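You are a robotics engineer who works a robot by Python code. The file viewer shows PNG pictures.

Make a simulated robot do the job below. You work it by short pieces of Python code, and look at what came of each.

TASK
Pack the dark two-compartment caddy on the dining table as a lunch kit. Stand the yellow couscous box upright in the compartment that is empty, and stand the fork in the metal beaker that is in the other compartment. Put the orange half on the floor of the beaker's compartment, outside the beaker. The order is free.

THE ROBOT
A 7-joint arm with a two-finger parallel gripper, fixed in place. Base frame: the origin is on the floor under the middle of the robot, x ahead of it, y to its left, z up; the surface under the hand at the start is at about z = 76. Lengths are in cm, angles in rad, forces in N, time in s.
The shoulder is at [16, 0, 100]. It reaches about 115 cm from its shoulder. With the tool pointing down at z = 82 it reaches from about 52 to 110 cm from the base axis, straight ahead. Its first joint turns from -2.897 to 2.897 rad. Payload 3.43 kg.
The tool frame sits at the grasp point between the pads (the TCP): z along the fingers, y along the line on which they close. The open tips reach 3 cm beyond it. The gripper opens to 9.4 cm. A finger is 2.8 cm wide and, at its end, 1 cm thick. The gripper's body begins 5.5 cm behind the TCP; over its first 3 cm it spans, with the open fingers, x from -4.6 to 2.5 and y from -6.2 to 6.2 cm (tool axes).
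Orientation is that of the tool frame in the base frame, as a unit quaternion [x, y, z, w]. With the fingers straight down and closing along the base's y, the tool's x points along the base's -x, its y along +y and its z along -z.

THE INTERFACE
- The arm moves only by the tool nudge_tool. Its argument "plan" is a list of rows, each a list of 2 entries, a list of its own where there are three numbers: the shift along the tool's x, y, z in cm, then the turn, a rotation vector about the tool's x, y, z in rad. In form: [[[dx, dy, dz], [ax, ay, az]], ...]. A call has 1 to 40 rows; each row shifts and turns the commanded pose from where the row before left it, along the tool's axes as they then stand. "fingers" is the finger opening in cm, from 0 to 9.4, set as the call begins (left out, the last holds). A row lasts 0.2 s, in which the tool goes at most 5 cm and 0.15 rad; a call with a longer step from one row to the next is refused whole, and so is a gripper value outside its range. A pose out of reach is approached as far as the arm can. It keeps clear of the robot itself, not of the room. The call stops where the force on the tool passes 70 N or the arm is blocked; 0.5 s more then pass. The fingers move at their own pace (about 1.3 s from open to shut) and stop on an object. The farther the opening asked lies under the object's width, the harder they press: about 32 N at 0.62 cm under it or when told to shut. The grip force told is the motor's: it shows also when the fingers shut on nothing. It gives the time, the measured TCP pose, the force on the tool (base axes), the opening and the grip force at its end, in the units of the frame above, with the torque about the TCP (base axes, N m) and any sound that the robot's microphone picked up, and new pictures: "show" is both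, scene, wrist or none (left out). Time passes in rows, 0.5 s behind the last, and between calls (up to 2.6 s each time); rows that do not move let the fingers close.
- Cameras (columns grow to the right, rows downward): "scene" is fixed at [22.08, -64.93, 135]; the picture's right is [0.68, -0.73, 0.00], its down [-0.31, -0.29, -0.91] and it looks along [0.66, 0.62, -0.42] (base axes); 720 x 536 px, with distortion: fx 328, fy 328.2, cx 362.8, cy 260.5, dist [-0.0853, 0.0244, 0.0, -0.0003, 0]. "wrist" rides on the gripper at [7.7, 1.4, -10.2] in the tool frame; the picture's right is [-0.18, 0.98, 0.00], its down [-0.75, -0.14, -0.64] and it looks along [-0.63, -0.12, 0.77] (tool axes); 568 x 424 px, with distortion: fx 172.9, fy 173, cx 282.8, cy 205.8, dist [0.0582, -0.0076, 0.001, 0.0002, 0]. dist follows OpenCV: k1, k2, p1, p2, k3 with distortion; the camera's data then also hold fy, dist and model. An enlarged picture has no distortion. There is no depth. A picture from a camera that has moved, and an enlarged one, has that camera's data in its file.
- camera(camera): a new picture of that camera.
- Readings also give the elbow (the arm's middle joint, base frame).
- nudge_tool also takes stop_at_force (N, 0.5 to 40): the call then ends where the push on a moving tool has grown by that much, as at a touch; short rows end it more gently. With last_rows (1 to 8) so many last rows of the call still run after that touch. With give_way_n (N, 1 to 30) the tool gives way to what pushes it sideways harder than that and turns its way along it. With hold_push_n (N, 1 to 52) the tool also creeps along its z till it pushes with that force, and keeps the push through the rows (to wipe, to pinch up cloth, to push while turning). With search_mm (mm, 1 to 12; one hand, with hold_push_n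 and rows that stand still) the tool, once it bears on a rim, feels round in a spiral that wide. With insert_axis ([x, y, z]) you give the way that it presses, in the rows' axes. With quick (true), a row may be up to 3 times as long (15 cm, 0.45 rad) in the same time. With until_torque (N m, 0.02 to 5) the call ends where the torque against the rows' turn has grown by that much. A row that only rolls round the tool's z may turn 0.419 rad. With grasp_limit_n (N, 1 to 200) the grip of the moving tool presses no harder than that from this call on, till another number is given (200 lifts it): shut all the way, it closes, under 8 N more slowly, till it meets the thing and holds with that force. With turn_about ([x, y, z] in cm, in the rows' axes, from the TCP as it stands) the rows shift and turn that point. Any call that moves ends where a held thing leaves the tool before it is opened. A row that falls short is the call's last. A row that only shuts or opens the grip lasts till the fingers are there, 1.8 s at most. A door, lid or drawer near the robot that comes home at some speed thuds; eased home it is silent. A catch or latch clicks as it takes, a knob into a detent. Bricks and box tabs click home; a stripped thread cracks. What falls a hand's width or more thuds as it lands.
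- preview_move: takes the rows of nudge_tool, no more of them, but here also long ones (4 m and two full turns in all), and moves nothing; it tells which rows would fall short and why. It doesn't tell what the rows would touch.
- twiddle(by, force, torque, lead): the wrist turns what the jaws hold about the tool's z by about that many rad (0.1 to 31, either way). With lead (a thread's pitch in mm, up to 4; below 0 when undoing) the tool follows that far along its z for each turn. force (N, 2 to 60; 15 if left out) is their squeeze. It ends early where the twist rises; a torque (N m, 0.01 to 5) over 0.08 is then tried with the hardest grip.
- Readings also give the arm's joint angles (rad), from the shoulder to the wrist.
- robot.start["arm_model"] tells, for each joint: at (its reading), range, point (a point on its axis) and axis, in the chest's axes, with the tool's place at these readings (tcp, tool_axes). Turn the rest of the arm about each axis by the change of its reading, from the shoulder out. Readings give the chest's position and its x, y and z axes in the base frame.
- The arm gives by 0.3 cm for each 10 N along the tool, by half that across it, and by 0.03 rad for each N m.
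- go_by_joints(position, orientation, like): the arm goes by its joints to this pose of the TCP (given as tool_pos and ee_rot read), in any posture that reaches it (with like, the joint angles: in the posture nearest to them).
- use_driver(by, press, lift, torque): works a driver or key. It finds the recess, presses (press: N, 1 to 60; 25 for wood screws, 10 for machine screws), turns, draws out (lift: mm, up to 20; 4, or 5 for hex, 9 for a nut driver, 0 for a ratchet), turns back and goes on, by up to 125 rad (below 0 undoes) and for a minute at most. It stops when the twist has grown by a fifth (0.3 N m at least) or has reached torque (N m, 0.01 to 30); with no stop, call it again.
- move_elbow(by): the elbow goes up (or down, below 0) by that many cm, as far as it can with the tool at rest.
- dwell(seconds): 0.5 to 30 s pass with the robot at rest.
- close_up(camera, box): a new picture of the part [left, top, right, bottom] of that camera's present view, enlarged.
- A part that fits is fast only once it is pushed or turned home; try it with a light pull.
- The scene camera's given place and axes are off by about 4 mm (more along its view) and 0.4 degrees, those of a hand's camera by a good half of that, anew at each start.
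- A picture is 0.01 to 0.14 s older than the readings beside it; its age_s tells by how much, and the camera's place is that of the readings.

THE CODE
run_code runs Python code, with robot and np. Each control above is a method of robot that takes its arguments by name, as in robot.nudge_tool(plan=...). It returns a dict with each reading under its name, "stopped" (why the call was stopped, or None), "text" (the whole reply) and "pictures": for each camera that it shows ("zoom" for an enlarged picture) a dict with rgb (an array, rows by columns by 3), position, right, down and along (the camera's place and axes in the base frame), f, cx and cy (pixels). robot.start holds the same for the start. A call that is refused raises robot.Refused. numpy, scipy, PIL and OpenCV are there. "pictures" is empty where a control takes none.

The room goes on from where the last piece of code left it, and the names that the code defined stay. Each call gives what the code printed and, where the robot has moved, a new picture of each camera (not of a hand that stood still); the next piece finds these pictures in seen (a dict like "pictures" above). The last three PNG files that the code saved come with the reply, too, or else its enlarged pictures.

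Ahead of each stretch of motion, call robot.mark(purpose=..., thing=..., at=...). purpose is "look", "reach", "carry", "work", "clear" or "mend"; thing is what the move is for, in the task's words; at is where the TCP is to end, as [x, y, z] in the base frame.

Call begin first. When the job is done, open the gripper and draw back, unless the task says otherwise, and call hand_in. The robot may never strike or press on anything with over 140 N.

Request:
begin()

```text
The code runs in /workdir/runs/start0.
t: 0.0
tool_pos: [32.93, 46.74, 127.46]
ee_rot: [0.0, 1.0, -0.001, 0.0]
ft_force: [-0.1, -0.6, -1.1]
torque: [-0.02, -0.03, 0.02]
width: 9.4
finger_force: 0.1
joint angles: [-1.206, 0.021, 0.017, 1.681, 0.0, 1.44, 1.223]
elbow: [17.53, 5.32, 149.39]
chest position: [16.08, -0.04, 99.91]
chest axes: [[1.0, 0.0, -0.0004], [0.0, 1.0, 0.0], [0.0004, 0.0, 1.0]]
at 0 s; pictures: scene, wrist
```

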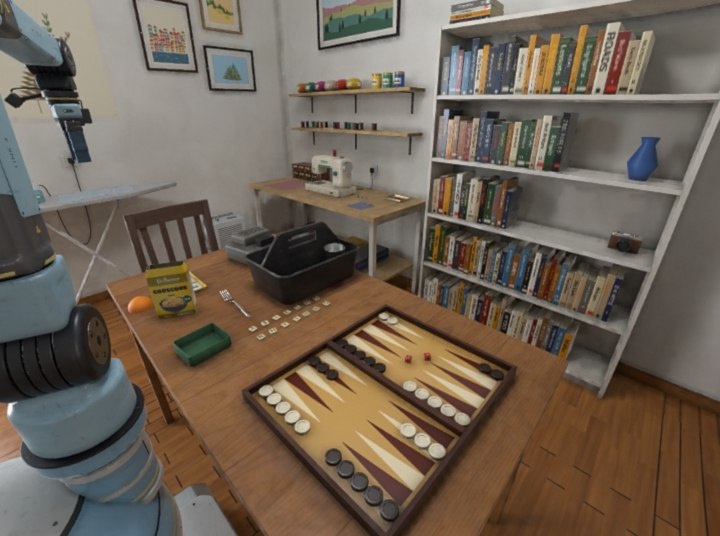

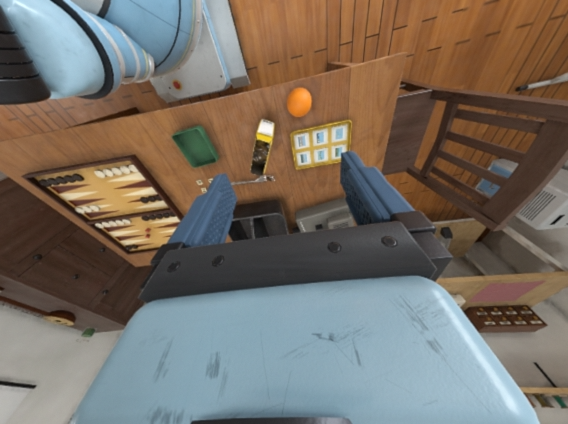

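```python
import numpy as np, cv2
from PIL import Image
print(robot.start.keys())
print(robot.start['arm_model'])
print({k:(v if k!='rgb' else v.shape) for k,v in robot.start['pictures']['scene'].items()})
print({k:(v if k!='rgb' else v.shape) for k,v in robot.start['pictures']['wrist'].items()})
z1=robot.close_up(camera='scene',box=[230,205,380,315])
z2=robot.close_up(camera='scene',box=[115,245,265,355])
z3=robot.close_up(camera='wrist',box=[200,70,380,240])
print(z1['text'])
print({k:(v if k!='rgb' else v.shape) for k,v in z1['pictures']['zoom'].items()})
```

```text
dict_keys(['stopped', 'text', 't', 'tool_pos', 'ee_rot', 'ft_force', 'torque', 'width', 'finger_force', 'joint angles', 'elbow', 'chest position', 'chest axes', 'pictures', 'arm_model'])
{'at': [-1.20585, 0.02164, 0.01745, 1.68075, -0.00035, 1.4392, 1.22348], 'range': [[-2.86234, 2.86234], [-1.46608, 2.05949], [-2.56563, 2.56563], [0.03491, 2.56563], [-2.86234, 2.86234], [-2.00713, 2.00713], [-3.00197, 3.00197]], 'point': [[-0.03, 0.0, -15.85], [-0.04, 0.0, 0.15], [0.07, 0.3, 15.1], [1.79, 5.03, 49.87], [6.75, 18.74, 52.27], [16.89, 46.74, 48.33], [16.89, 46.74, 41.33]], 'axis': [[0.0004, 0.0, -1.0], [-0.9342, 0.3568, -0.0003], [0.0074, 0.0202, 0.9998], [-0.9403, 0.3404, 0.0001], [0.3375, 0.9322, -0.1311], [-0.9403, 0.3404, -0.0004], [0.0004, 0.0001, -1.0]], 'slides': [False, False, False, False, False, False, False], 'tcp': [16.9, 46.74, 27.83], 'tool_axes': [[-1.0, 0.0, -0.0004], [0.0, 1.0, 0.0001], [0.0004, 0.0001, -1.0]]}
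{'position': array([ 22.08, -64.93, 135.  ]), 'right': array([ 0.6844, -0.7292,  0.    ]), 'down': array([-0.3089, -0.2899, -0.9058]), 'along': array([ 0.6605,  0.6199, -0.4237]), 'f': 328.0, 'cx': 362.8, 'cy': 260.5, 'fy': 328.2, 'dist': array([-0.0853,  0.0244,  0.    , -0.0003,  0.    ]), 'model': 'radial', 'age_s': 0.03, 'rgb': (536, 720, 3)}
{'position': array([ 25.42,  48.11, 137.69]), 'right': array([1.830e-01, 9.831e-01, 4.000e-04]), 'down': array([ 0.7542, -0.1406,  0.6415]), 'along': array([ 0.6307, -0.1171, -0.7672]), 'f': 172.9, 'cx': 282.8, 'cy': 205.8, 'fy': 173.0, 'dist': array([ 0.0582, -0.0076,  0.001 ,  0.0002,  0.    ]), 'model': 'radial', 'age_s': 0.054, 'rgb': (424, 568, 3)}
4.73 times; it has an f, cx and cy of its own
{'position': array([ 22.08, -64.93, 135.  ]), 'right': array([ 0.6844, -0.7292,  0.    ]), 'down': array([-0.3089, -0.2899, -0.9058]), 'along': array([ 0.6605,  0.6199, -0.4237]), 'f': 1552.2, 'cx': 638.3, 'cy': 272.4, 'age_s': 0.03, 'rgb': (540, 720, 3)}
at 0 s; pictures: 002_zoom.png, 003_zoom.png, 004_zoom.png
```

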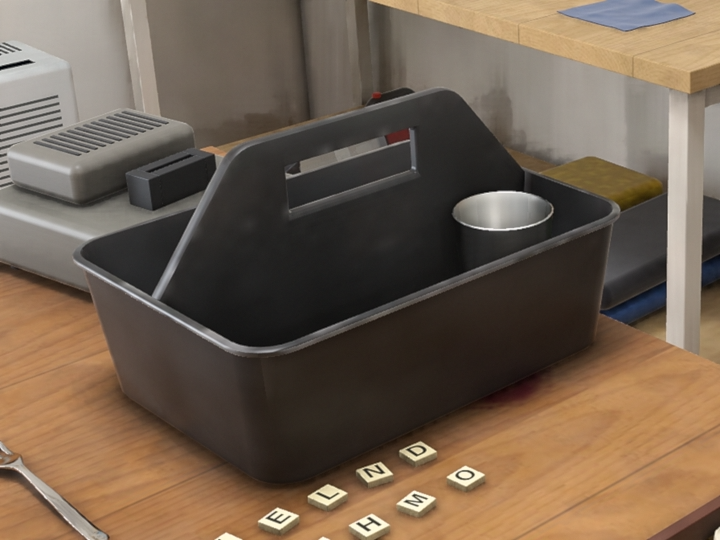

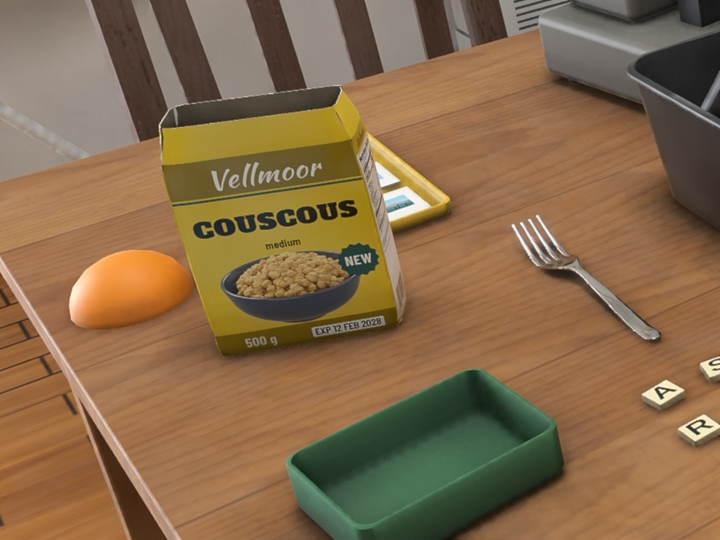

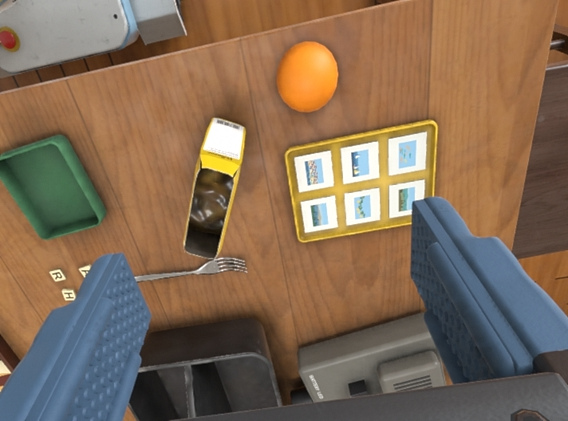

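```python
from scipy.spatial.transform import Rotation as Rot
def ray(p,u,v):
    if 'dist' in p and p.get('dist') is not None:
        K=np.array([[p['f'],0,p['cx']],[0,p.get('fy',p['f']),p['cy']],[0,0,1]])
        x,y=cv2.undistortPointsIter(np.array([[[u,v]]],float),K,np.array(p['dist'],float),None,None,(3,100,1e-9))[0,0]
    else:
        x=(u-p['cx'])/p['f']; y=(v-p['cy'])/p['f']
    d=np.array(p['along'])+x*np.array(p['right'])+y*np.array(p['down'])
    return np.array(p['position'],float), d/np.linalg.norm(d)
def onz(p,u,v,z):
    o,d=ray(p,u,v); return o+d*(z-o[2])/d[2]
def tri(*obs):
    A=np.zeros((3,3));b=np.zeros(3);rs=[]
    for p,u,v in obs:
        o,d=ray(p,u,v);M=np.eye(3)-np.outer(d,d);A+=M;b+=M@o;rs.append((o,M))
    X=np.linalg.solve(A,b)
    return X.round(2),[round(float(np.linalg.norm(M@(X-o))),2) for o,M in rs]
def proj(p,X):
    X=np.atleast_2d(np.array(X,float))-np.array(p['position'])
    c=np.stack([X@np.array(p['right']),X@np.array(p['down']),X@np.array(p['along'])],1)
    K=np.array([[p['f'],0,p['cx']],[0,p.get('fy',p['f']),p['cy']],[0,0,1]])
    D=np.array(p['dist'],float) if p.get('dist') is not None else np.zeros(5)
    return cv2.projectPoints(c,np.zeros(3),np.zeros(3),K,D)[0][:,0]
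def zoom(cam,box):
    return robot.close_up(camera=cam,box=box)['pictures']['zoom']
np.set_printoptions(precision=3,suppress=True)
Z1,Z2,Z3=[z['pictures']['zoom'] for z in (z1,z2,z3)]
S0=robot.start['pictures']['scene'];W0=robot.start['pictures']['wrist']
Z4=zoom('wrist',[230,80,330,155])
Z5=zoom('wrist',[215,125,315,200])
Z6=zoom('scene',[120,252,220,327])
```

```text
at 0 s; pictures: 005_zoom.png, 006_zoom.png, 007_zoom.png
```

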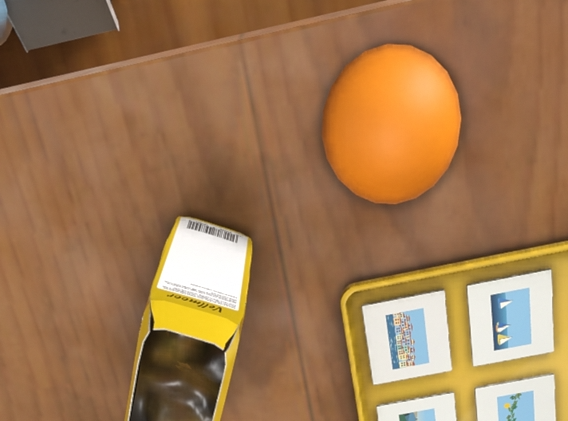

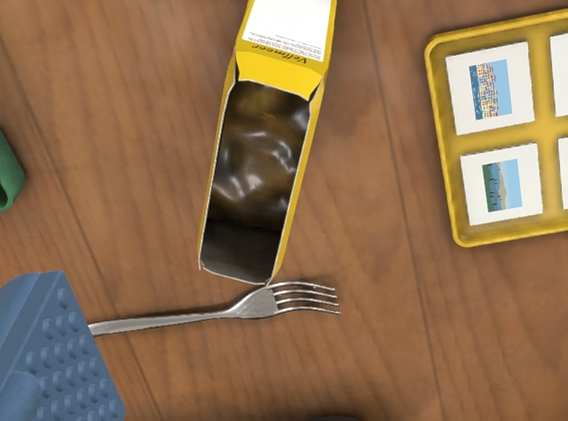

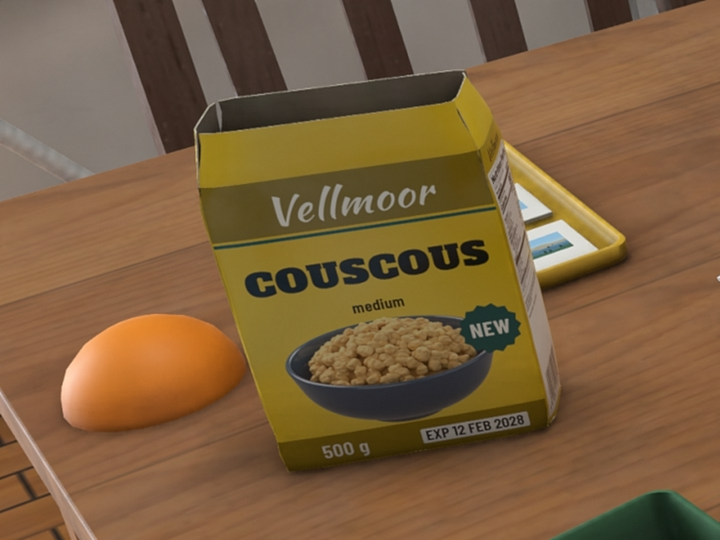

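```python
print('box bottom',tri((Z6,289,472),(Z4,178,217)))
print('tine',tri((Z2,513,226),(Z5,335,290)),tri((Z2,537,216),(Z5,341,312)))
print('box flap top -x -y',tri((Z6,197,134),(Z5,234,60)))
print('box flap top +x -y',tri((Z6,455,101),(Z5,199,266)))
print('box flap top +x +y',tri((Z6,463,70),(Z5,272,283)))
print('box flap top -x +y',tri((Z6,218,101),(Z5,312,100)))
print('yellow tray corner',tri((Z2,448,200),(Z3,298,241)))
print('green tray',tri((Z2,476,369),(Z3,104,221)), tri((Z2,288,460),(Z3,63,134)))
for z in (75,76):
  print(z)
  for n,p,u,v in [('b--',Z6,289,472),('b--',Z4,178,217),('b-+',Z4,253,237),('b+-',Z6,549,428),('b++',Z6,561,400),('tine',Z2,525,221),('tine',Z5,338,301),('hend',Z2,655,338),('neck',Z2,580,268),('neck',Z5,222,314),('h',Z5,92,329),
   ('or',Z4,390,44),('or',Z4,390,204),('or',Z4,323,125),('or',Z4,461,122),('or',Z6,62,415),('or',Z6,246,370),('or',Z6,150,425)]:
    print(n,onz(p,u,v,z))
print('caddy rim',tri((Z1,74,256),(Z3,262,357)))
print('divider',tri((Z1,156,297),(Z3,188,366)))
```

```text
box bottom (array([38.7, 38.5, 75.8]), [0.18, 0.18])
tine (array([59.34, 38.32, 77.41]), [0.25, 0.25]) (array([61.23, 38.35, 77.43]), [0.18, 0.18])
box flap top -x -y (array([38.93, 38.85, 92.78]), [0.32, 0.32])
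box flap top +x -y (array([48.16, 34.26, 92.85]), [0.04, 0.04])
box flap top +x +y (array([49.77, 37.68, 92.78]), [0.11, 0.11])
box flap top -x +y (array([40.91, 41.91, 92.86]), [0.04, 0.04])
yellow tray corner (array([57.81, 47.  , 76.85]), [0.1, 0.1])
green tray (array([48.53, 20.02, 78.7 ]), [0.12, 0.12]) (array([36.84, 19.63, 78.36]), [0.17, 0.17])
75
b-- [38.739 39.837 75.   ]
b-- [39.062 38.365 75.   ]
b-+ [40.93  42.439 75.   ]
b+- [48.524 34.658 75.   ]
b++ [49.906 36.702 75.   ]
tine [61.619 42.474 75.   ]
tine [61.937 37.916 75.   ]
hend [60.415 19.924 75.   ]
neck [61.242 32.527 75.   ]
neck [61.448 29.204 75.   ]
h [60.923 19.222 75.   ]
or [32.931 51.597 75.   ]
or [40.638 50.624 75.   ]
or [35.979 47.48  75.   ]
or [37.232 55.002 75.   ]
or [32.722 53.109 75.   ]
or [40.137 51.045 75.   ]
or [35.409 49.    75.   ]
76
b-- [38.461 38.091 76.   ]
b-- [38.844 38.52  76.   ]
b-+ [40.682 42.529 76.   ]
b+- [48.083 32.998 76.   ]
b++ [49.442 35.008 76.   ]
tine [60.96  40.684 76.   ]
tine [61.355 38.078 76.   ]
hend [59.776 18.51  76.   ]
neck [60.589 30.903 76.   ]
neck [60.873 29.506 76.   ]
h [60.357 19.683 76.   ]
or [32.811 51.541 76.   ]
or [40.395 50.584 76.   ]
or [35.811 47.49  76.   ]
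or [37.044 54.892 76.   ]
or [32.544 51.142 76.   ]
or [39.836 49.112 76.   ]
or [35.187 47.102 76.   ]
caddy rim (array([70.94, 38.89, 86.9 ]), [0.47, 0.47])
divider (array([70.64, 27.02, 87.31]), [0.23, 0.23])
at 0 s; pictures: none, as the robot has not moved
```

```python
for z in (86,86.5,87):
  print(z)
  for n,p,u,v in [('L',Z1,74,256),('N',Z1,250,352),('R',Z1,620,210),('divn',Z1,154,300),('divf',Z1,526,171),('e1',Z1,100,272),('e2',Z1,220,340),('l1',Z1,300,343),('l2',Z1,590,228),('wL',Z3,268,362),('we1',Z3,140,369),('we2',Z3,245,355),('wdiv',Z3,188,364),('wl',Z3,280,405),('bk',Z1,503,210),('bkl',Z1,453,211),('bkr',Z1,553,210)]:
    print(n,onz(p,u,v,z))
for n,p,u,v in [('L',Z1,124,392),('N',Z1,275,486),('R',Z1,597,340),('w',Z3,258,320),('w',Z3,150,332)]:
    print('bottom',n,onz(p,u,v,75.8))
Z7=zoom('wrist',[220,185,310,252])
Z8=zoom('scene',[295,215,365,268])
Z9=zoom('scene',[205,278,265,323])
```

```text
86
L [71.177 40.146 86.   ]
N [71.424 17.14  86.   ]
R [106.198  16.063  86.   ]
divn [71.265 28.909 86.   ]
divf [106.921  28.035  86.   ]
e1 [71.053 36.07  86.   ]
e2 [71.023 20.109 86.   ]
l1 [74.494 15.768 86.   ]
l2 [101.906  15.246  86.   ]
wL [73.647 39.401 86.   ]
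we1 [71.346 18.442 86.   ]
we2 [71.46  36.067 86.   ]
wdiv [71.701 26.529 86.   ]
wl [84.352 39.596 86.   ]
bk [99.671 23.017 86.   ]
bkl [96.744 25.829 86.   ]
bkr [102.46   20.045  86.   ]
86.5
L [70.676 39.074 86.5  ]
N [70.92  16.302 86.5  ]
R [105.339  15.236  86.5  ]
divn [70.763 27.951 86.5  ]
divf [106.056  27.086  86.5  ]
e1 [70.553 35.039 86.5  ]
e2 [70.524 19.241 86.5  ]
l1 [73.959 14.945 86.5  ]
l2 [101.091  14.428  86.5  ]
wL [73.18  39.485 86.5  ]
we1 [70.902 18.729 86.5  ]
we2 [71.015 36.183 86.5  ]
wdiv [71.253 26.738 86.5  ]
wl [83.782 39.678 86.5  ]
bk [98.879 22.12  86.5  ]
bkl [95.982 24.903 86.5  ]
bkr [101.64   19.178  86.5  ]
87
L [70.175 38.002 87.   ]
N [70.417 15.465 87.   ]
R [104.481  14.41   87.   ]
divn [70.261 26.994 87.   ]
divf [105.19   26.137  87.   ]
e1 [70.053 34.009 87.   ]
e2 [70.024 18.373 87.   ]
l1 [73.424 14.121 87.   ]
l2 [100.277  13.61   87.   ]
wL [72.714 39.569 87.   ]
we1 [70.458 19.016 87.   ]
we2 [70.569 36.3   87.   ]
wdiv [70.805 26.947 87.   ]
wl [83.212 39.761 87.   ]
bk [98.087 21.222 87.   ]
bkl [95.22  23.976 87.   ]
bkr [100.82   18.311  87.   ]
bottom L [71.256 35.738 75.8  ]
bottom N [71.505 16.114 75.8  ]
bottom R [102.458  15.172  75.8  ]
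bottom w [72.673 37.792 75.8  ]
bottom w [71.783 17.829 75.8  ]
at 0 s; pictures: 008_zoom.png, 009_zoom.png, 010_zoom.png
```

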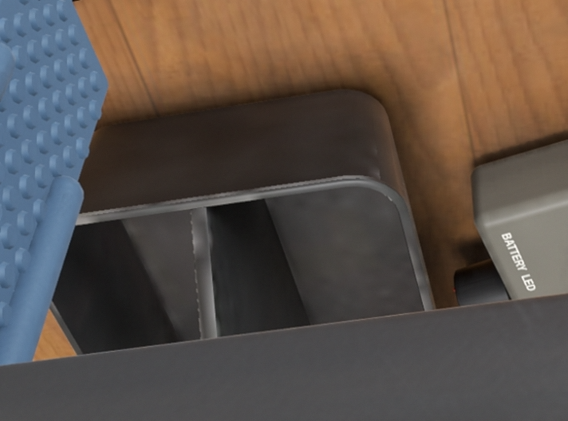

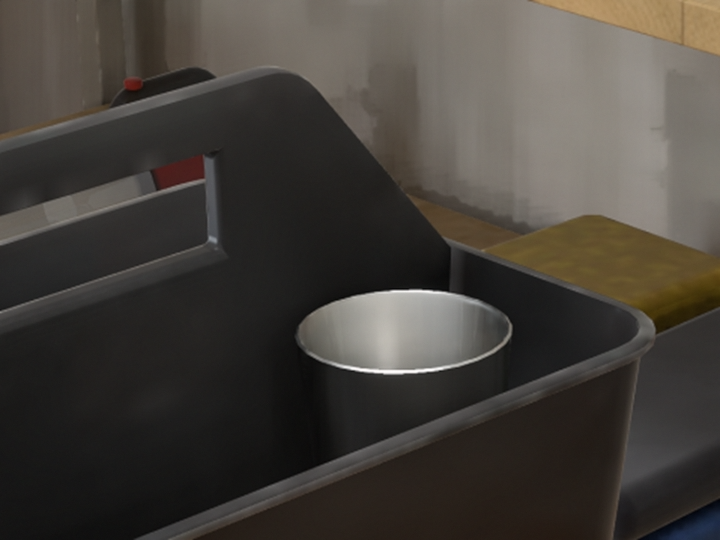

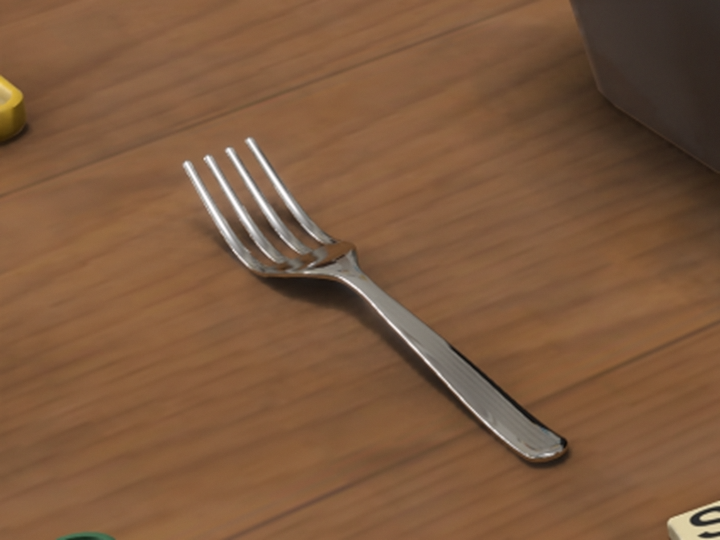

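```python
def onplane(p,u,v,P0,n):
    o,d=ray(p,u,v);n=np.array(n,float); return o+d*((np.array(P0)-o)@n)/(d@n)
P0=[70.5,26.95,87];nn=[0.02,1,0]
for n,u,v in [('slope0',154,297),('slope',200,205),('top0',228,152),('top1',245,142),('top2',440,88),('top3',455,93),('slope1',526,171),('hole',286,166),('hole',416,176)]:
    print(n,onplane(Z1,u,v,P0,nn))
for n,u,v in [('floorline',266,200),('floorline',310,322)]:
    print(n,onz(Z7,u,v,76.2))
for n,u,v in [('rim out',80,213),('rim out',330,177),('rim in',80,224),('rim in',330,188),('side out',412,220),('side out',434,308),('side in',400,220),('side in',422,308),('div',199,208)]:
    print(n,onz(Z7,u,v,87))
Z10=zoom('scene',[0,50,150,170])
```

```text
slope0 [70.274 26.955 87.243]
slope [74.707 26.866 92.916]
top0 [77.396 26.812 96.174]
top1 [78.836 26.783 96.545]
top2 [96.604 26.428 96.368]
top3 [98.078 26.398 95.603]
slope1 [105.296  26.254  86.939]
hole [81.984 26.72  93.844]
hole [93.71  26.486 89.751]
floorline [80.976 27.622 76.2  ]
floorline [95.652 27.623 76.2  ]
rim out [70.136 19.126 87.   ]
rim out [70.031 35.675 87.   ]
rim in [71.082 18.763 87.   ]
rim in [70.948 35.468 87.   ]
side out [74.687 40.075 87.   ]
side out [83.452 40.096 87.   ]
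side in [74.544 39.309 87.   ]
side in [83.298 39.271 87.   ]
div [71.114 26.806 87.   ]
at 0 s; pictures: 011_zoom.png
```

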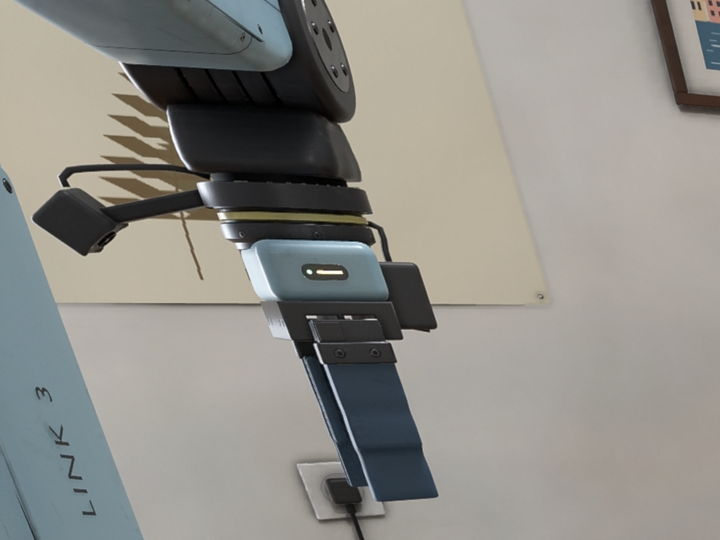

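```python
T=np.array(robot.start['tool_pos'])
print(proj(Z10,[W0['position'],T,T+[0,-4.7,-3],T+[0,4.7,-3],T+[0,0,5.5],T+[0,0,20.5]]))
for n,u,v,y in [('tipL',377,501,41),('tipR',438,496,41),('fbaseL',322,364,40.6),('fbaseR',396,363,40.6),('carrTop',311,321,40.6),('railL',280,303,41),('railR',392,302,41),('railbot',400,338,41),('blueTopL',256,242,41),('blueTopR',372,246,41),('boxR',437,327,46),('boxRT',417,264,46),('ringL',198,185,46.74),('ringR',368,195,46.74),('wristL',168,110,46.74),('wristR',345,130,46.74),('camL',32,218,48.1),('camB',85,256,48.1),('camT',70,186,48.1),('camR',125,228,48.1),('cable',62,170,48.1),('j6R',356,100,42),('j6L',122,68,46.74)]:
    print(n,onplane(Z10,u,v,[0,y,0],[0,1,0])-T)
Z11=zoom('wrist',[130,130,460,330])
```

```text
[[103.492 243.426]
 [365.534 438.383]
 [398.012 497.93 ]
 [372.913 484.095]
 [328.165 337.877]
 [213.762  30.188]]
tipL [-1.077 -5.74  -2.982]
tipR [ 1.704 -5.74  -2.967]
fbaseL [-1.262 -6.14   4.304]
fbaseR [ 1.891 -6.14   4.262]
carrTop [-1.05  -6.14   6.453]
railL [-1.993 -5.74   7.34 ]
railR [ 2.702 -5.74   7.383]
railbot [ 2.501 -5.74   5.537]
blueTopL [-2.021 -5.74  10.261]
blueTopR [ 2.684 -5.74  10.183]
boxR [ 5.033 -0.74   6.013]
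boxRT [ 5.096 -0.74   9.403]
ringL [-3.002  0.    13.119]
ringR [ 4.037  0.    12.962]
wristL [-3.025  0.    16.601]
wristR [ 4.014  0.    16.195]
camL [-9.742  1.36  11.345]
camB [-8.413  1.36   9.605]
camT [-7.853  1.36  12.896]
camR [-6.455  1.36  10.987]
cable [-7.895  1.36  13.625]
j6R [ 4.287 -4.74  17.297]
j6L [-4.15   0.    18.381]
at 0 s; pictures: 012_zoom.png
```

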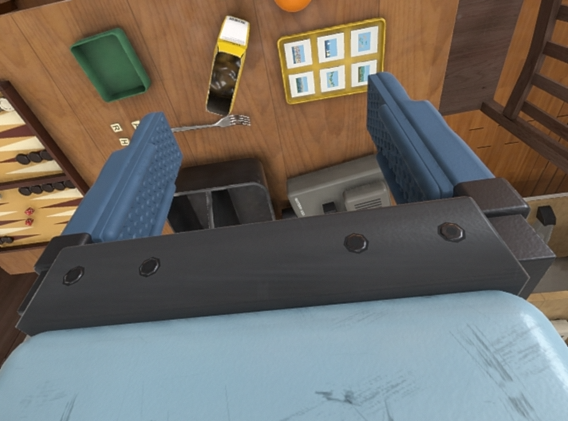

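```python
from scipy.spatial.transform import Slerp
last=robot.start
def pose(): return np.array(last['tool_pos'],float),Rot.from_quat(last['ee_rot'])
R0=Rot.from_quat([0,1,0,0])
def down(yaw): return Rot.from_euler('z',yaw,degrees=True)*R0
def path(wps,v=4.0,w=0.13,blend=5.0,start=None,acc=1.3):
    p0,r0=start or pose()
    P=[p0]+[np.array(a,float) for a,_ in wps]; R=[r0]
    for _,r in wps: R.append(R[-1] if r is None else r)
    L=[max(np.linalg.norm(P[i+1]-P[i]),(R[i].inv()*R[i+1]).magnitude()*v/w,1e-3) for i in range(len(wps))]
    s=np.r_[0,np.cumsum(L)]; ds=0.05; n=int(s[-1]/ds)+2; t=np.linspace(0,s[-1],n)
    pp=np.stack([np.interp(t,s,[p[k] for p in P]) for k in range(3)],1)
    q=Slerp(s,Rot.concatenate(R))(t).as_quat()
    for i in range(1,n):
        if q[i]@q[i-1]<0:q[i]*=-1
    X=np.c_[pp,q]; k=min(int(blend/ds),n-2)
    if len(wps)>1 and k>1:
        E=np.r_[2*X[0]-X[k:0:-1],X,2*X[-1]-X[-2:-k-2:-1]]; ker=np.hanning(2*k+1);ker/=ker.sum()
        X=np.stack([np.convolve(E[:,j],ker,'valid') for j in range(7)],1)
    N=1
    while True:
        st=np.array([min(v,acc*(i+0.7),acc*(N-i-0.5)*0.8) for i in range(N)])
        if st.sum()>=s[-1]:break
        N+=1
    u=np.cumsum(st)*s[-1]/st.sum()
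    Y=np.stack([np.interp(u,t,X[:,j]) for j in range(7)],1)
    rows=[];p,r=p0,r0;poses=[]
    for y in Y:
        r1=Rot.from_quat(y[3:]); rows.append([r.inv().apply(y[:3]-p).round(4).tolist(),(r.inv()*r1).as_rotvec().round(5).tolist()]); p,r=y[:3],r1; poses.append((p,r))
    return rows,poses
def tell(r):
    print({k:r.get(k) for k in ('stopped','t','tool_pos','ee_rot','ft_force','torque','width','finger_force','joint angles','elbow')})
    for l in r['text'].split('\n'):
        if l.split(':')[0] not in ('t','tool_pos','ee_rot','ft_force','torque','width','finger_force','joint angles','elbow','chest position','chest axes'): print('  >',l)
def nudge(plan,**k):
    global last
    last=robot.nudge_tool(plan=plan,**k); tell(last); return last
def move(wps,v=4.0,w=0.13,blend=5.0,acc=1.3,**k):
    rows,_=path(wps,v,w,blend,acc=acc); print(len(rows),'rows'); return nudge(rows,**k)
def prev(wps,**k):
    rows,_=path(wps,**k); print(len(rows),robot.preview_move(plan=rows)['text'])
def longrows(wps):
    p,r=pose();rows=[]
    for a,r1 in wps:
        a=np.array(a,float);r1=r if r1 is None else r1
        rows.append([r.inv().apply(a-p).tolist(),(r.inv()*r1).as_rotvec().tolist()]);p,r=a,r1
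    return rows
STILL=[[0,0,0],[0,0,0]]
def frame(x,z):
    x=np.array(x,float);z=np.array(z,float);z/=np.linalg.norm(z);x-=z*(x@z);x/=np.linalg.norm(x)
    return Rot.from_matrix(np.c_[x,np.cross(z,x),z])
def Rpick(a):
    a=np.radians(a);return frame([0,np.cos(a),-np.sin(a)],[0,-np.sin(a),-np.cos(a)])
def Rput(a,yaw):
    a=np.radians(a);y=np.radians(yaw);return frame([0,0,1],[np.cos(a)*np.cos(y),np.cos(a)*np.sin(y),-np.sin(a)])
whole=[([44.6,38.1,100],down(-26)),([44.6,38.1,88.3],None),([44.6,38.1,104],None),([82,34,104],down(-1)),([82,34,88.7],None),([82,34,103],None),([36.5,51.1,92],down(45)),([36.5,51.1,79],None),([36.5,51.1,95],None),([78,20.3,103],down(90)),([78,20.3,79.5],None),([78,20.3,100],None),([60.5,31,95],Rpick(30)),([60.5,31,79.3],None),([60.5,31,100],None),([95,19,104],Rput(30,30)),([95,19,90],None)]
print(robot.preview_move(plan=longrows(whole[:10]))['text'])
print(robot.preview_move(plan=longrows(whole[9:]))['text'])
```

```text
every row is in reach
every row is in reach
at 0 s; pictures: scene, wrist
```

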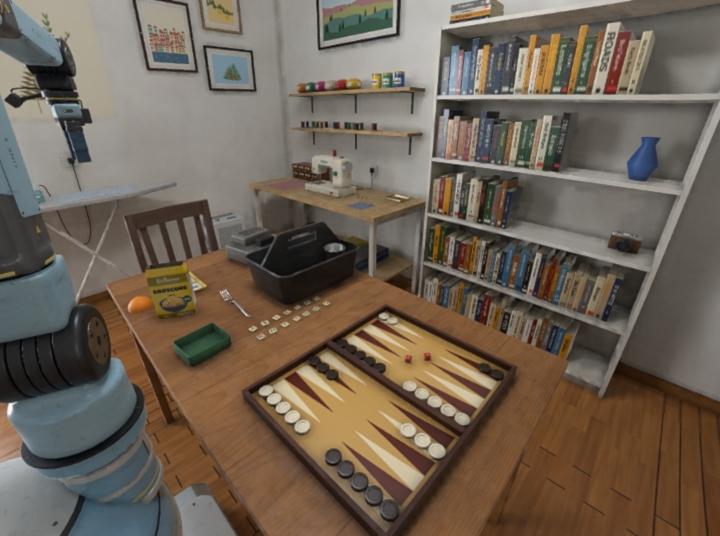

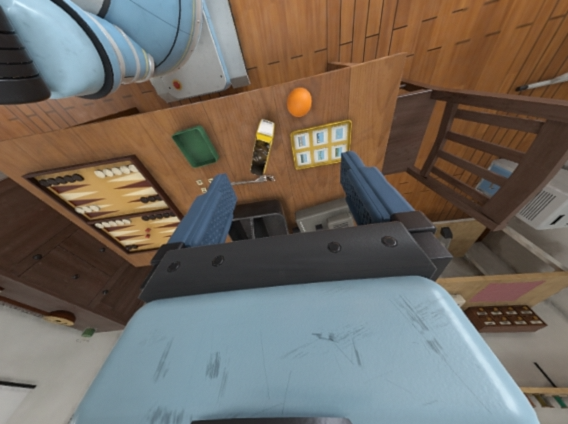

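```python
robot.mark(purpose='reach',thing='yellow couscous box',at=[44.6,38.1,88.3])
r=move([([44.6,38.1,106],down(-26)),([44.6,38.1,99],None)],show='wrist')
W1=r['pictures']['wrist']
A1=zoom('wrist',[190,60,410,225])
```

```text
12 rows
{'stopped': None, 't': 3.3, 'tool_pos': [44.77, 38.07, 99.15], 'ee_rot': [0.224, 0.975, 0.001, 0.0], 'ft_force': [-0.2, -0.2, 0.0], 'torque': [-0.03, -0.01, 0.03], 'width': 9.4, 'finger_force': 0.0, 'joint angles': [-1.007, 0.187, -0.089, 2.173, 0.024, 0.78, 1.354], 'elbow': [23.63, 11.3, 148.17]}
  > joints allow a turn about the tool's z of: [1.745, -4.538]
at 3 s; pictures: scene, wrist, 017_zoom.png
```

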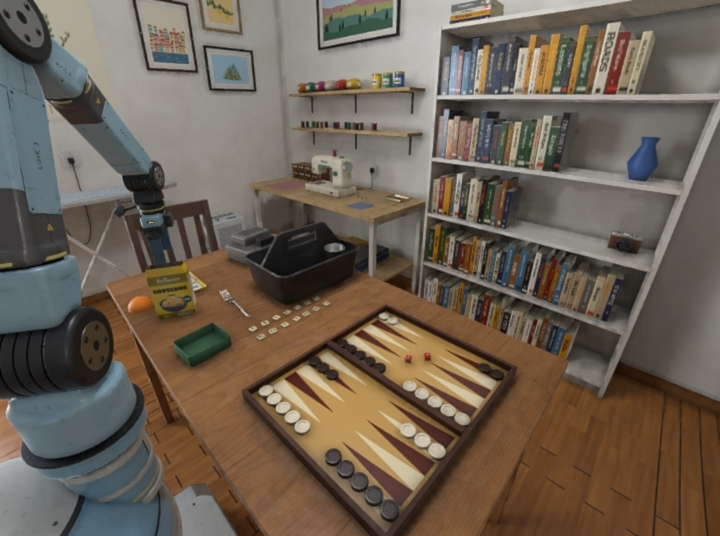

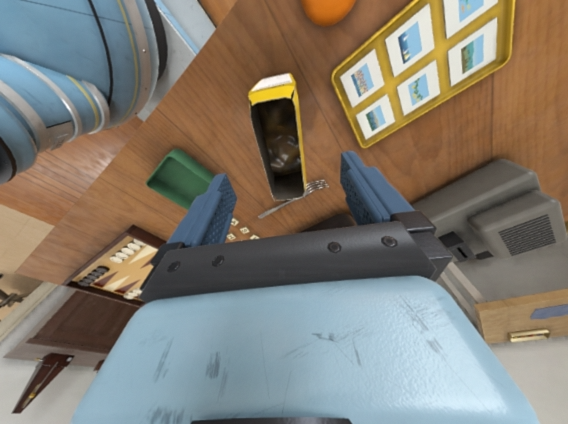

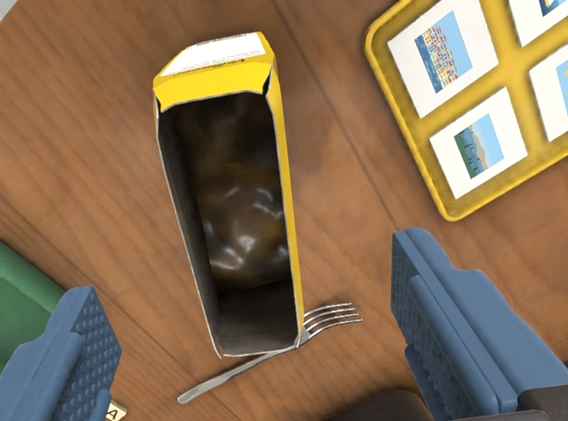

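```python
p,rr=pose()
for n,u,v,z in [('--',156,118,92.8),('+-',220,358,92.8),('++',298,344,92.8),('-+',270,97,92.8),('body--',154,84,90.3),('body-+',276,56,90.3),('body++',303,325,90.3),('bot-+',262,31,75.8),('bot--',186,46,75.8)]:
    X=onz(A1,u,v,z);print(n,X,rr.inv().apply(X-p))
print('fork end',tri((A1,179,401),(Z9,553,459)))
print('tine a',tri((A1,351,304),(Z9,187,162),(Z5,335,290)))
print('tine d',tri((A1,362,319),(Z9,249,139),(Z5,341,312)))
A2=zoom('scene',[120,225,220,325])
```

```text
-- [39.397 38.561 92.8  ] [ 5.046 -1.915  6.349]
+- [48.493 34.043 92.8  ] [-5.111 -2.011  6.344]
++ [49.98  37.407 92.8  ] [-4.98   1.665  6.351]
-+ [41.126 41.891 92.8  ] [4.943 1.835 6.356]
body-- [38.694 38.641 90.3  ] [ 5.712 -2.155  8.848]
body-+ [40.621 42.638 90.3  ] [5.723 2.282 8.857]
body++ [50.831 37.458 90.3  ] [-5.725  2.078  8.852]
bot-+ [40.719 42.613 75.8  ] [ 5.617  2.274 23.357]
bot-- [38.577 38.503 75.8  ] [ 5.751 -2.359 23.348]
fork end (array([60.09, 18.64, 75.95]), [0.32, 0.32])
tine a (array([59.39, 38.28, 77.57]), [0.17, 0.29, 0.13])
tine d (array([61.29, 38.31, 77.52]), [0.16, 0.25, 0.1])
at 3 s; pictures: 019_zoom.png
```

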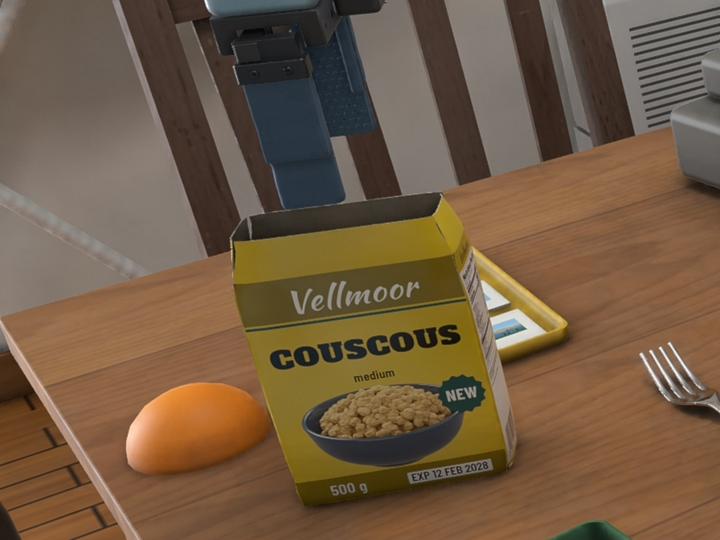

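```python
r=move([([44.75,38.03,88.3],down(-26.5))],v=3)
r=nudge([STILL],fingers=0,grasp_limit_n=22)
```

```text
7 rows
{'stopped': None, 't': 5.5, 'tool_pos': [44.65, 38.09, 88.22], 'ee_rot': [0.228, 0.974, 0.0, -0.001], 'ft_force': [0.3, -0.4, 0.5], 'torque': [-0.01, 0.0, 0.01], 'width': 9.4, 'finger_force': 0.1, 'joint angles': [-1.016, 0.365, -0.105, 2.253, 0.077, 0.527, 1.312], 'elbow': [27.64, 18.13, 144.97]}
  > joints allow a turn about the tool's z of: [2.793, -5.411]
{'stopped': None, 't': 7.5, 'tool_pos': [44.65, 38.06, 88.43], 'ee_rot': [0.233, 0.973, 0.0, -0.001], 'ft_force': [-1.6, -0.8, -0.5], 'torque': [-0.05, -0.08, -0.05], 'width': 5.2, 'finger_force': 20.2, 'joint angles': [-1.016, 0.365, -0.105, 2.25, 0.08, 0.532, 1.318], 'elbow': [27.64, 18.13, 144.97]}
  > mean force: [-0.49, -0.34, 0.07]
  > joints allow a turn about the tool's z of: [2.793, -5.411]
at 8 s; pictures: scene, wrist
```

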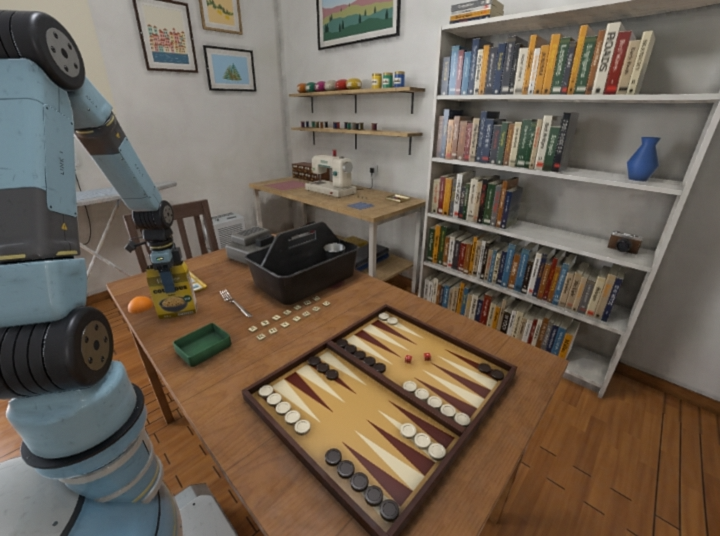

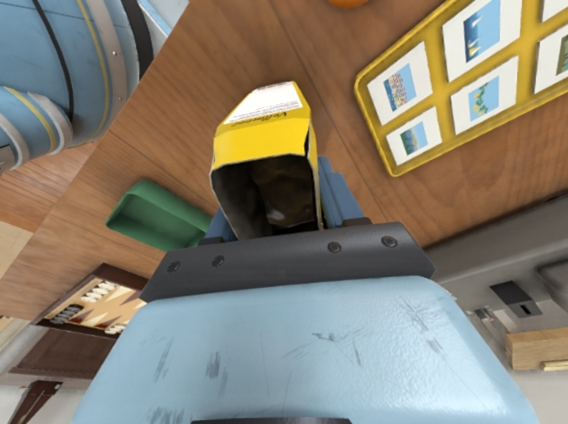

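```python
robot.mark(purpose='carry',thing='yellow couscous box',at=[81,33.7,88.8])
r=move([([45,38,100],down(-26)),([58,35.5,104],down(-12)),([72,33.9,104],down(-1)),([81,33.7,103.5],down(-1))],show='wrist')
W2=r['pictures']['wrist']
B1=zoom('wrist',[100,30,420,270])
B2=zoom('scene',[215,150,385,310])
```

```text
16 rows
{'stopped': None, 't': 11.5, 'tool_pos': [81.03, 34.06, 103.2], 'ee_rot': [0.009, 1.0, 0.0, 0.0], 'ft_force': [0.4, -0.2, -6.4], 'torque': [0.01, -0.03, 0.01], 'width': 5.18, 'finger_force': 20.8, 'joint angles': [-0.579, 0.6, -0.152, 1.412, 0.096, 1.136, 0.429], 'elbow': [42.57, 16.77, 138.7]}
  > joints allow a turn about the tool's z of: [3.142, -4.189]
at 12 s; pictures: scene, wrist, 024_zoom.png, 025_zoom.png
```

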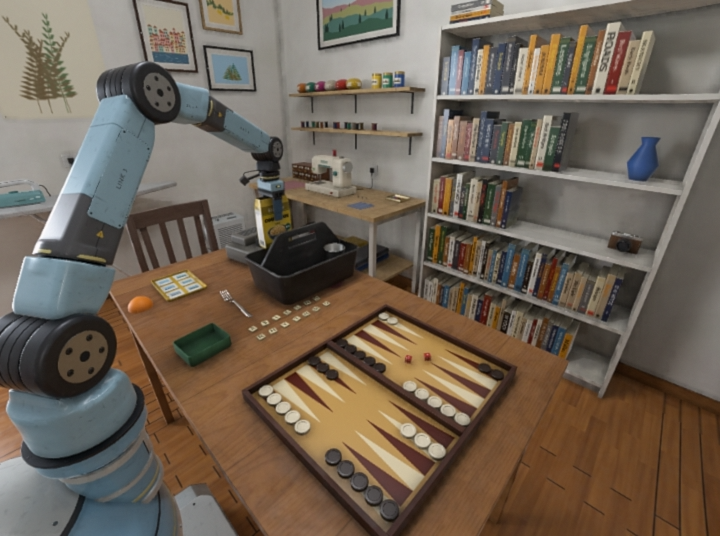

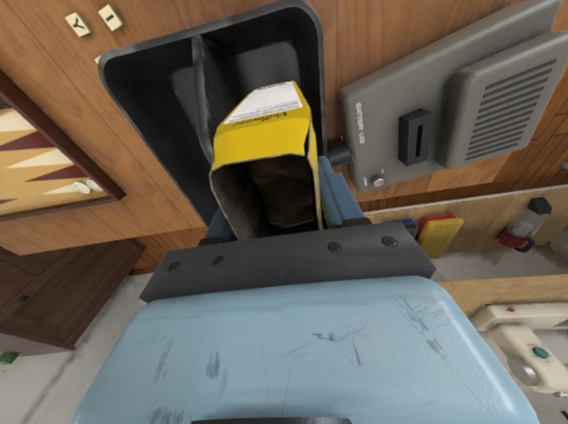

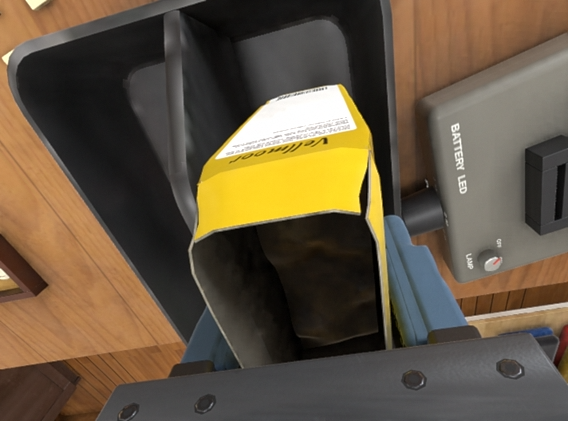

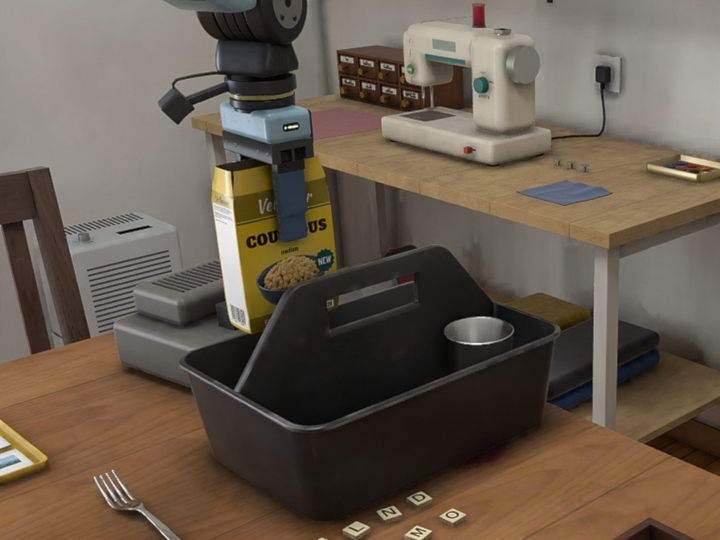

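```python
for n,P,u,v,z in [('floor div',B1,232,42,76.2),('floor div',B1,255,105,76.2),('floor end',B1,310,20,76.2),('floor side',B1,346,45,76.2),('floor side',B1,356,105,76.2),('rim in',B1,381,20,87),('rim in',B1,392,200,87),('rim out',B1,391,20,87),('rim out',B1,401,200,87),('div',B1,171,13,87),('handle',B1,182,192,96.3),('handle',B1,194,222,96.5),
  ('f2 side',B1,127,85,76.2),('f2 side',B1,165,180,76.2),('f2 end',B1,150,65,76.2),('rim2 in',B1,18,85,87),('rim2 in',B1,186,340,87),('rim2 out',B1,8,85,87),('rim2 out',B1,182,344,87),('end in',B1,60,43,87),('end in',B1,150,17,87)]:
    print(n,onz(P,u,v,z))
p,rr=pose()
for n,u,v in [('railL',139,298),('railL',165,251),('railR',411,219),('railR',435,272),('blueL',140,312),('blueR',440,288)]:
    X=onplane(W2,u,v,p+rr.apply([2.4,0,0]),rr.apply([1,0,0]));print(n,rr.inv().apply(X-p))
```

```text
floor div [71.796 27.591 76.2  ]
floor div [76.862 28.031 76.2  ]
floor end [71.76  34.881 76.2  ]
floor side [74.069 37.734 76.2  ]
floor side [78.889 38.027 76.2  ]
rim in [73.155 39.429 87.   ]
rim in [84.849 39.444 87.   ]
rim out [73.28  40.043 87.   ]
rim out [85.002 40.201 87.   ]
div [70.246 26.707 87.   ]
handle [78.145 26.803 96.3  ]
handle [79.832 26.758 96.5  ]
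f2 side [72.796 16.331 76.2  ]
f2 side [81.839 15.346 76.2  ]
f2 end [71.829 19.371 76.2  ]
rim2 in [71.504 14.469 87.   ]
rim2 in [97.275 14.031 87.   ]
rim2 out [71.366 13.788 87.   ]
rim2 out [97.827 13.222 87.   ]
end in [70.127 18.938 87.   ]
end in [70.154 25.333 87.   ]
railL [ 2.4   -4.355 -7.75 ]
railL [ 2.4   -4.522 -5.93 ]
railR [ 2.4    5.014 -5.822]
railR [ 2.4    4.559 -7.767]
blueL [ 2.4   -4.01  -8.181]
blueR [ 2.4    4.412 -8.177]
at 12 s; pictures: none, as the robot has not moved
```

```python
def campose(W):
    Rc=np.c_[W['right'],W['down'],W['along']]; return np.array(W['position']),Rot.from_matrix(Rc)
pc,rc=campose(W2); p,rr=pose(); CT=(rc.inv().apply(p-pc), rc.inv()*rr)
def refresh():
    global last
    W=robot.camera(camera='wrist')['pictures']['wrist']; pc,rc=campose(W)
    last=dict(last); last['tool_pos']=pc+rc.apply(CT[0]); last['ee_rot']=(rc*CT[1]).as_quat(); print('now',last['tool_pos'],last['ee_rot']); return W
refresh()
r=move([([81,33.7,90.2],down(-1))],v=2.5)
r=nudge([[[0,0,0.25],[0,0,0]]]*10,stop_at_force=5)
```

```text
now [ 81.03  34.06 103.2 ] [ 0.009  1.    -0.     0.   ]
8 rows
{'stopped': None, 't': 13.5, 'tool_pos': [81.2, 33.55, 90.43], 'ee_rot': [0.009, 1.0, 0.0, 0.0], 'ft_force': [0.2, 0.2, -5.1], 'torque': [-0.01, 0.0, 0.03], 'width': 5.18, 'finger_force': 19.8, 'joint angles': [-0.564, 0.714, -0.133, 1.524, 0.112, 0.911, 0.412], 'elbow': [46.5, 18.83, 134.85]}
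  > joints allow a turn about the tool's z of: [3.142, -4.189]
{'stopped': "stopped in row 10: the force on the tool changed by as much as was asked; the commanded pose now lies on the row's line, as far along as the tool got", 't': 15.9, 'tool_pos': [81.0, 33.63, 88.69], 'ee_rot': [0.009, 1.0, 0.0, 0.0], 'ft_force': [-1.5, -0.2, -2.9], 'torque': [0.0, 0.07, 0.01], 'width': 5.18, 'finger_force': 20.0, 'joint angles': [-0.562, 0.731, -0.129, 1.532, 0.112, 0.885, 0.41], 'elbow': [47.11, 18.87, 134.11]}
  > joints allow a turn about the tool's z of: [3.142, -4.189]
  > stopped in row 10: the force on the tool changed by as much as was asked; the commanded pose now lies on the row's line, as far along as the tool got
at 16 s; pictures: scene, wrist
```

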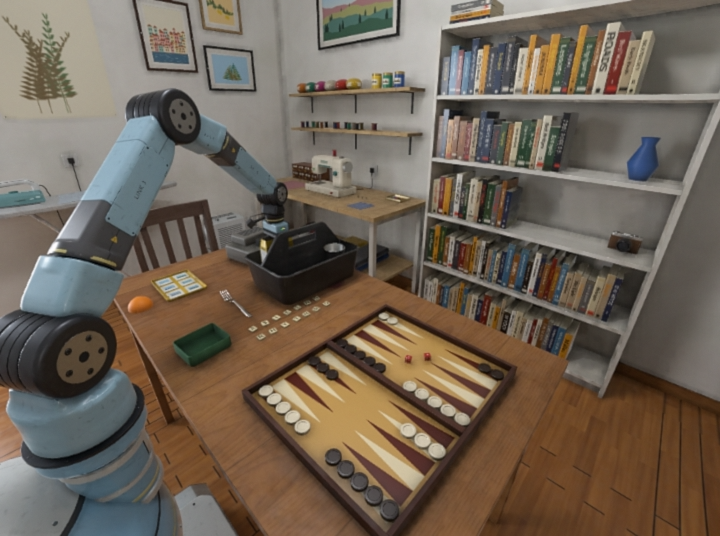

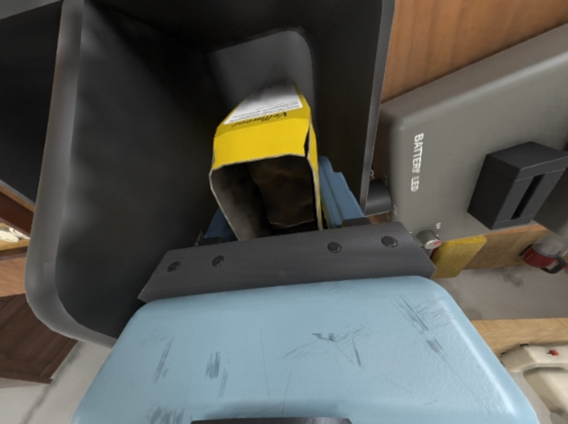

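```python
O1=zoom('scene',[110,282,170,327])
from scipy.optimize import least_squares
from scipy.spatial import ConvexHull
def omask(P,seed):
    im=P['rgb'].astype(float); hsv=cv2.cvtColor(P['rgb'],cv2.COLOR_RGB2HSV)
    bgr=P['rgb'][:,:,::-1].copy(); m=np.zeros(bgr.shape[:2],np.uint8)
    cv2.grabCut(bgr,m,seed,np.zeros((1,65)),np.zeros((1,65)),6,cv2.GC_INIT_WITH_RECT)
    m=((m==1)|(m==3)).astype(np.uint8)
    c=max(cv2.findContours(m,cv2.RETR_EXTERNAL,cv2.CHAIN_APPROX_NONE)[0],key=cv2.contourArea)[:,0]
    return c
c4=omask(Z4,(310,30,165,190))
c=proj(O1,[36.4,51.2,77.2])[0];print(c)
c1=omask(O1,(int(c[0]-190),int(c[1]-140),380,270))
ims=[]
for P,cc in((Z4,c4),(O1,c1)):
    im=P['rgb'].copy(); im[cc[:,1],cc[:,0]]=[0,255,0]; ims.append(cv2.resize(im,(720,540)))
Image.fromarray(np.hstack(ims)).save('o.png')
```

```text
[359.151 250.453]
at 16 s; pictures: o.png
```

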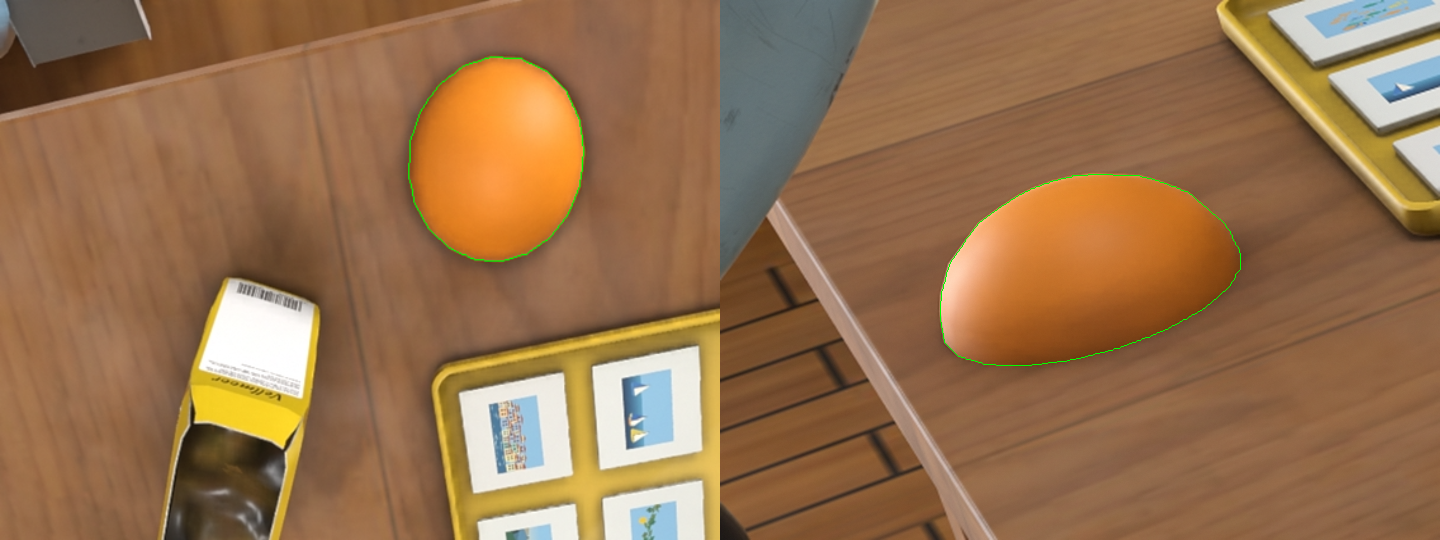

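```python
ang=np.linspace(0,2*np.pi,48,endpoint=False);DIR=np.c_[np.cos(ang),np.sin(ang)]
th,ph=np.meshgrid(np.linspace(0,2*np.pi,120),np.linspace(0,np.pi/2,30))
U=np.c_[(np.cos(th)*np.cos(ph)).ravel(),(np.sin(th)*np.cos(ph)).ravel(),np.sin(ph).ravel()]
def sup(P,x,y,z,r,h): return (proj(P,U*[r,r,h]+[x,y,z])@DIR.T).max(0)
f=least_squares(lambda a:sup(Z4,a[0],a[1],75.8,a[2],3.5)-(c4@DIR.T).max(0),[36.5,51,3.7]);print(f.x,np.abs(f.fun).max())
f=least_squares(lambda a:sup(O1,a[0],a[1],75.9,a[2],a[3])-(c1@DIR.T).max(0),[36.5,51,3.7,3.5]);print(f.x,np.abs(f.fun).max())
X=np.array([onz(Z4,u,v,76) for u,v in c4])[:,:2]; s=X@DIR.T; print((s.max(0)-s.min(0))[:24])
```

```text
[36.58  51.122  3.781] 0.7358343420432902
[36.343 50.674  3.768  3.593] 1.4539576883817062
[7.643 7.65  7.68  7.601 7.628 7.603 7.606 7.604 7.562 7.605 7.526 7.524
 7.547 7.56  7.593 7.533 7.608 7.561 7.575 7.587 7.586 7.645 7.598 7.624]
at 16 s; pictures: none, as the robot has not moved
```

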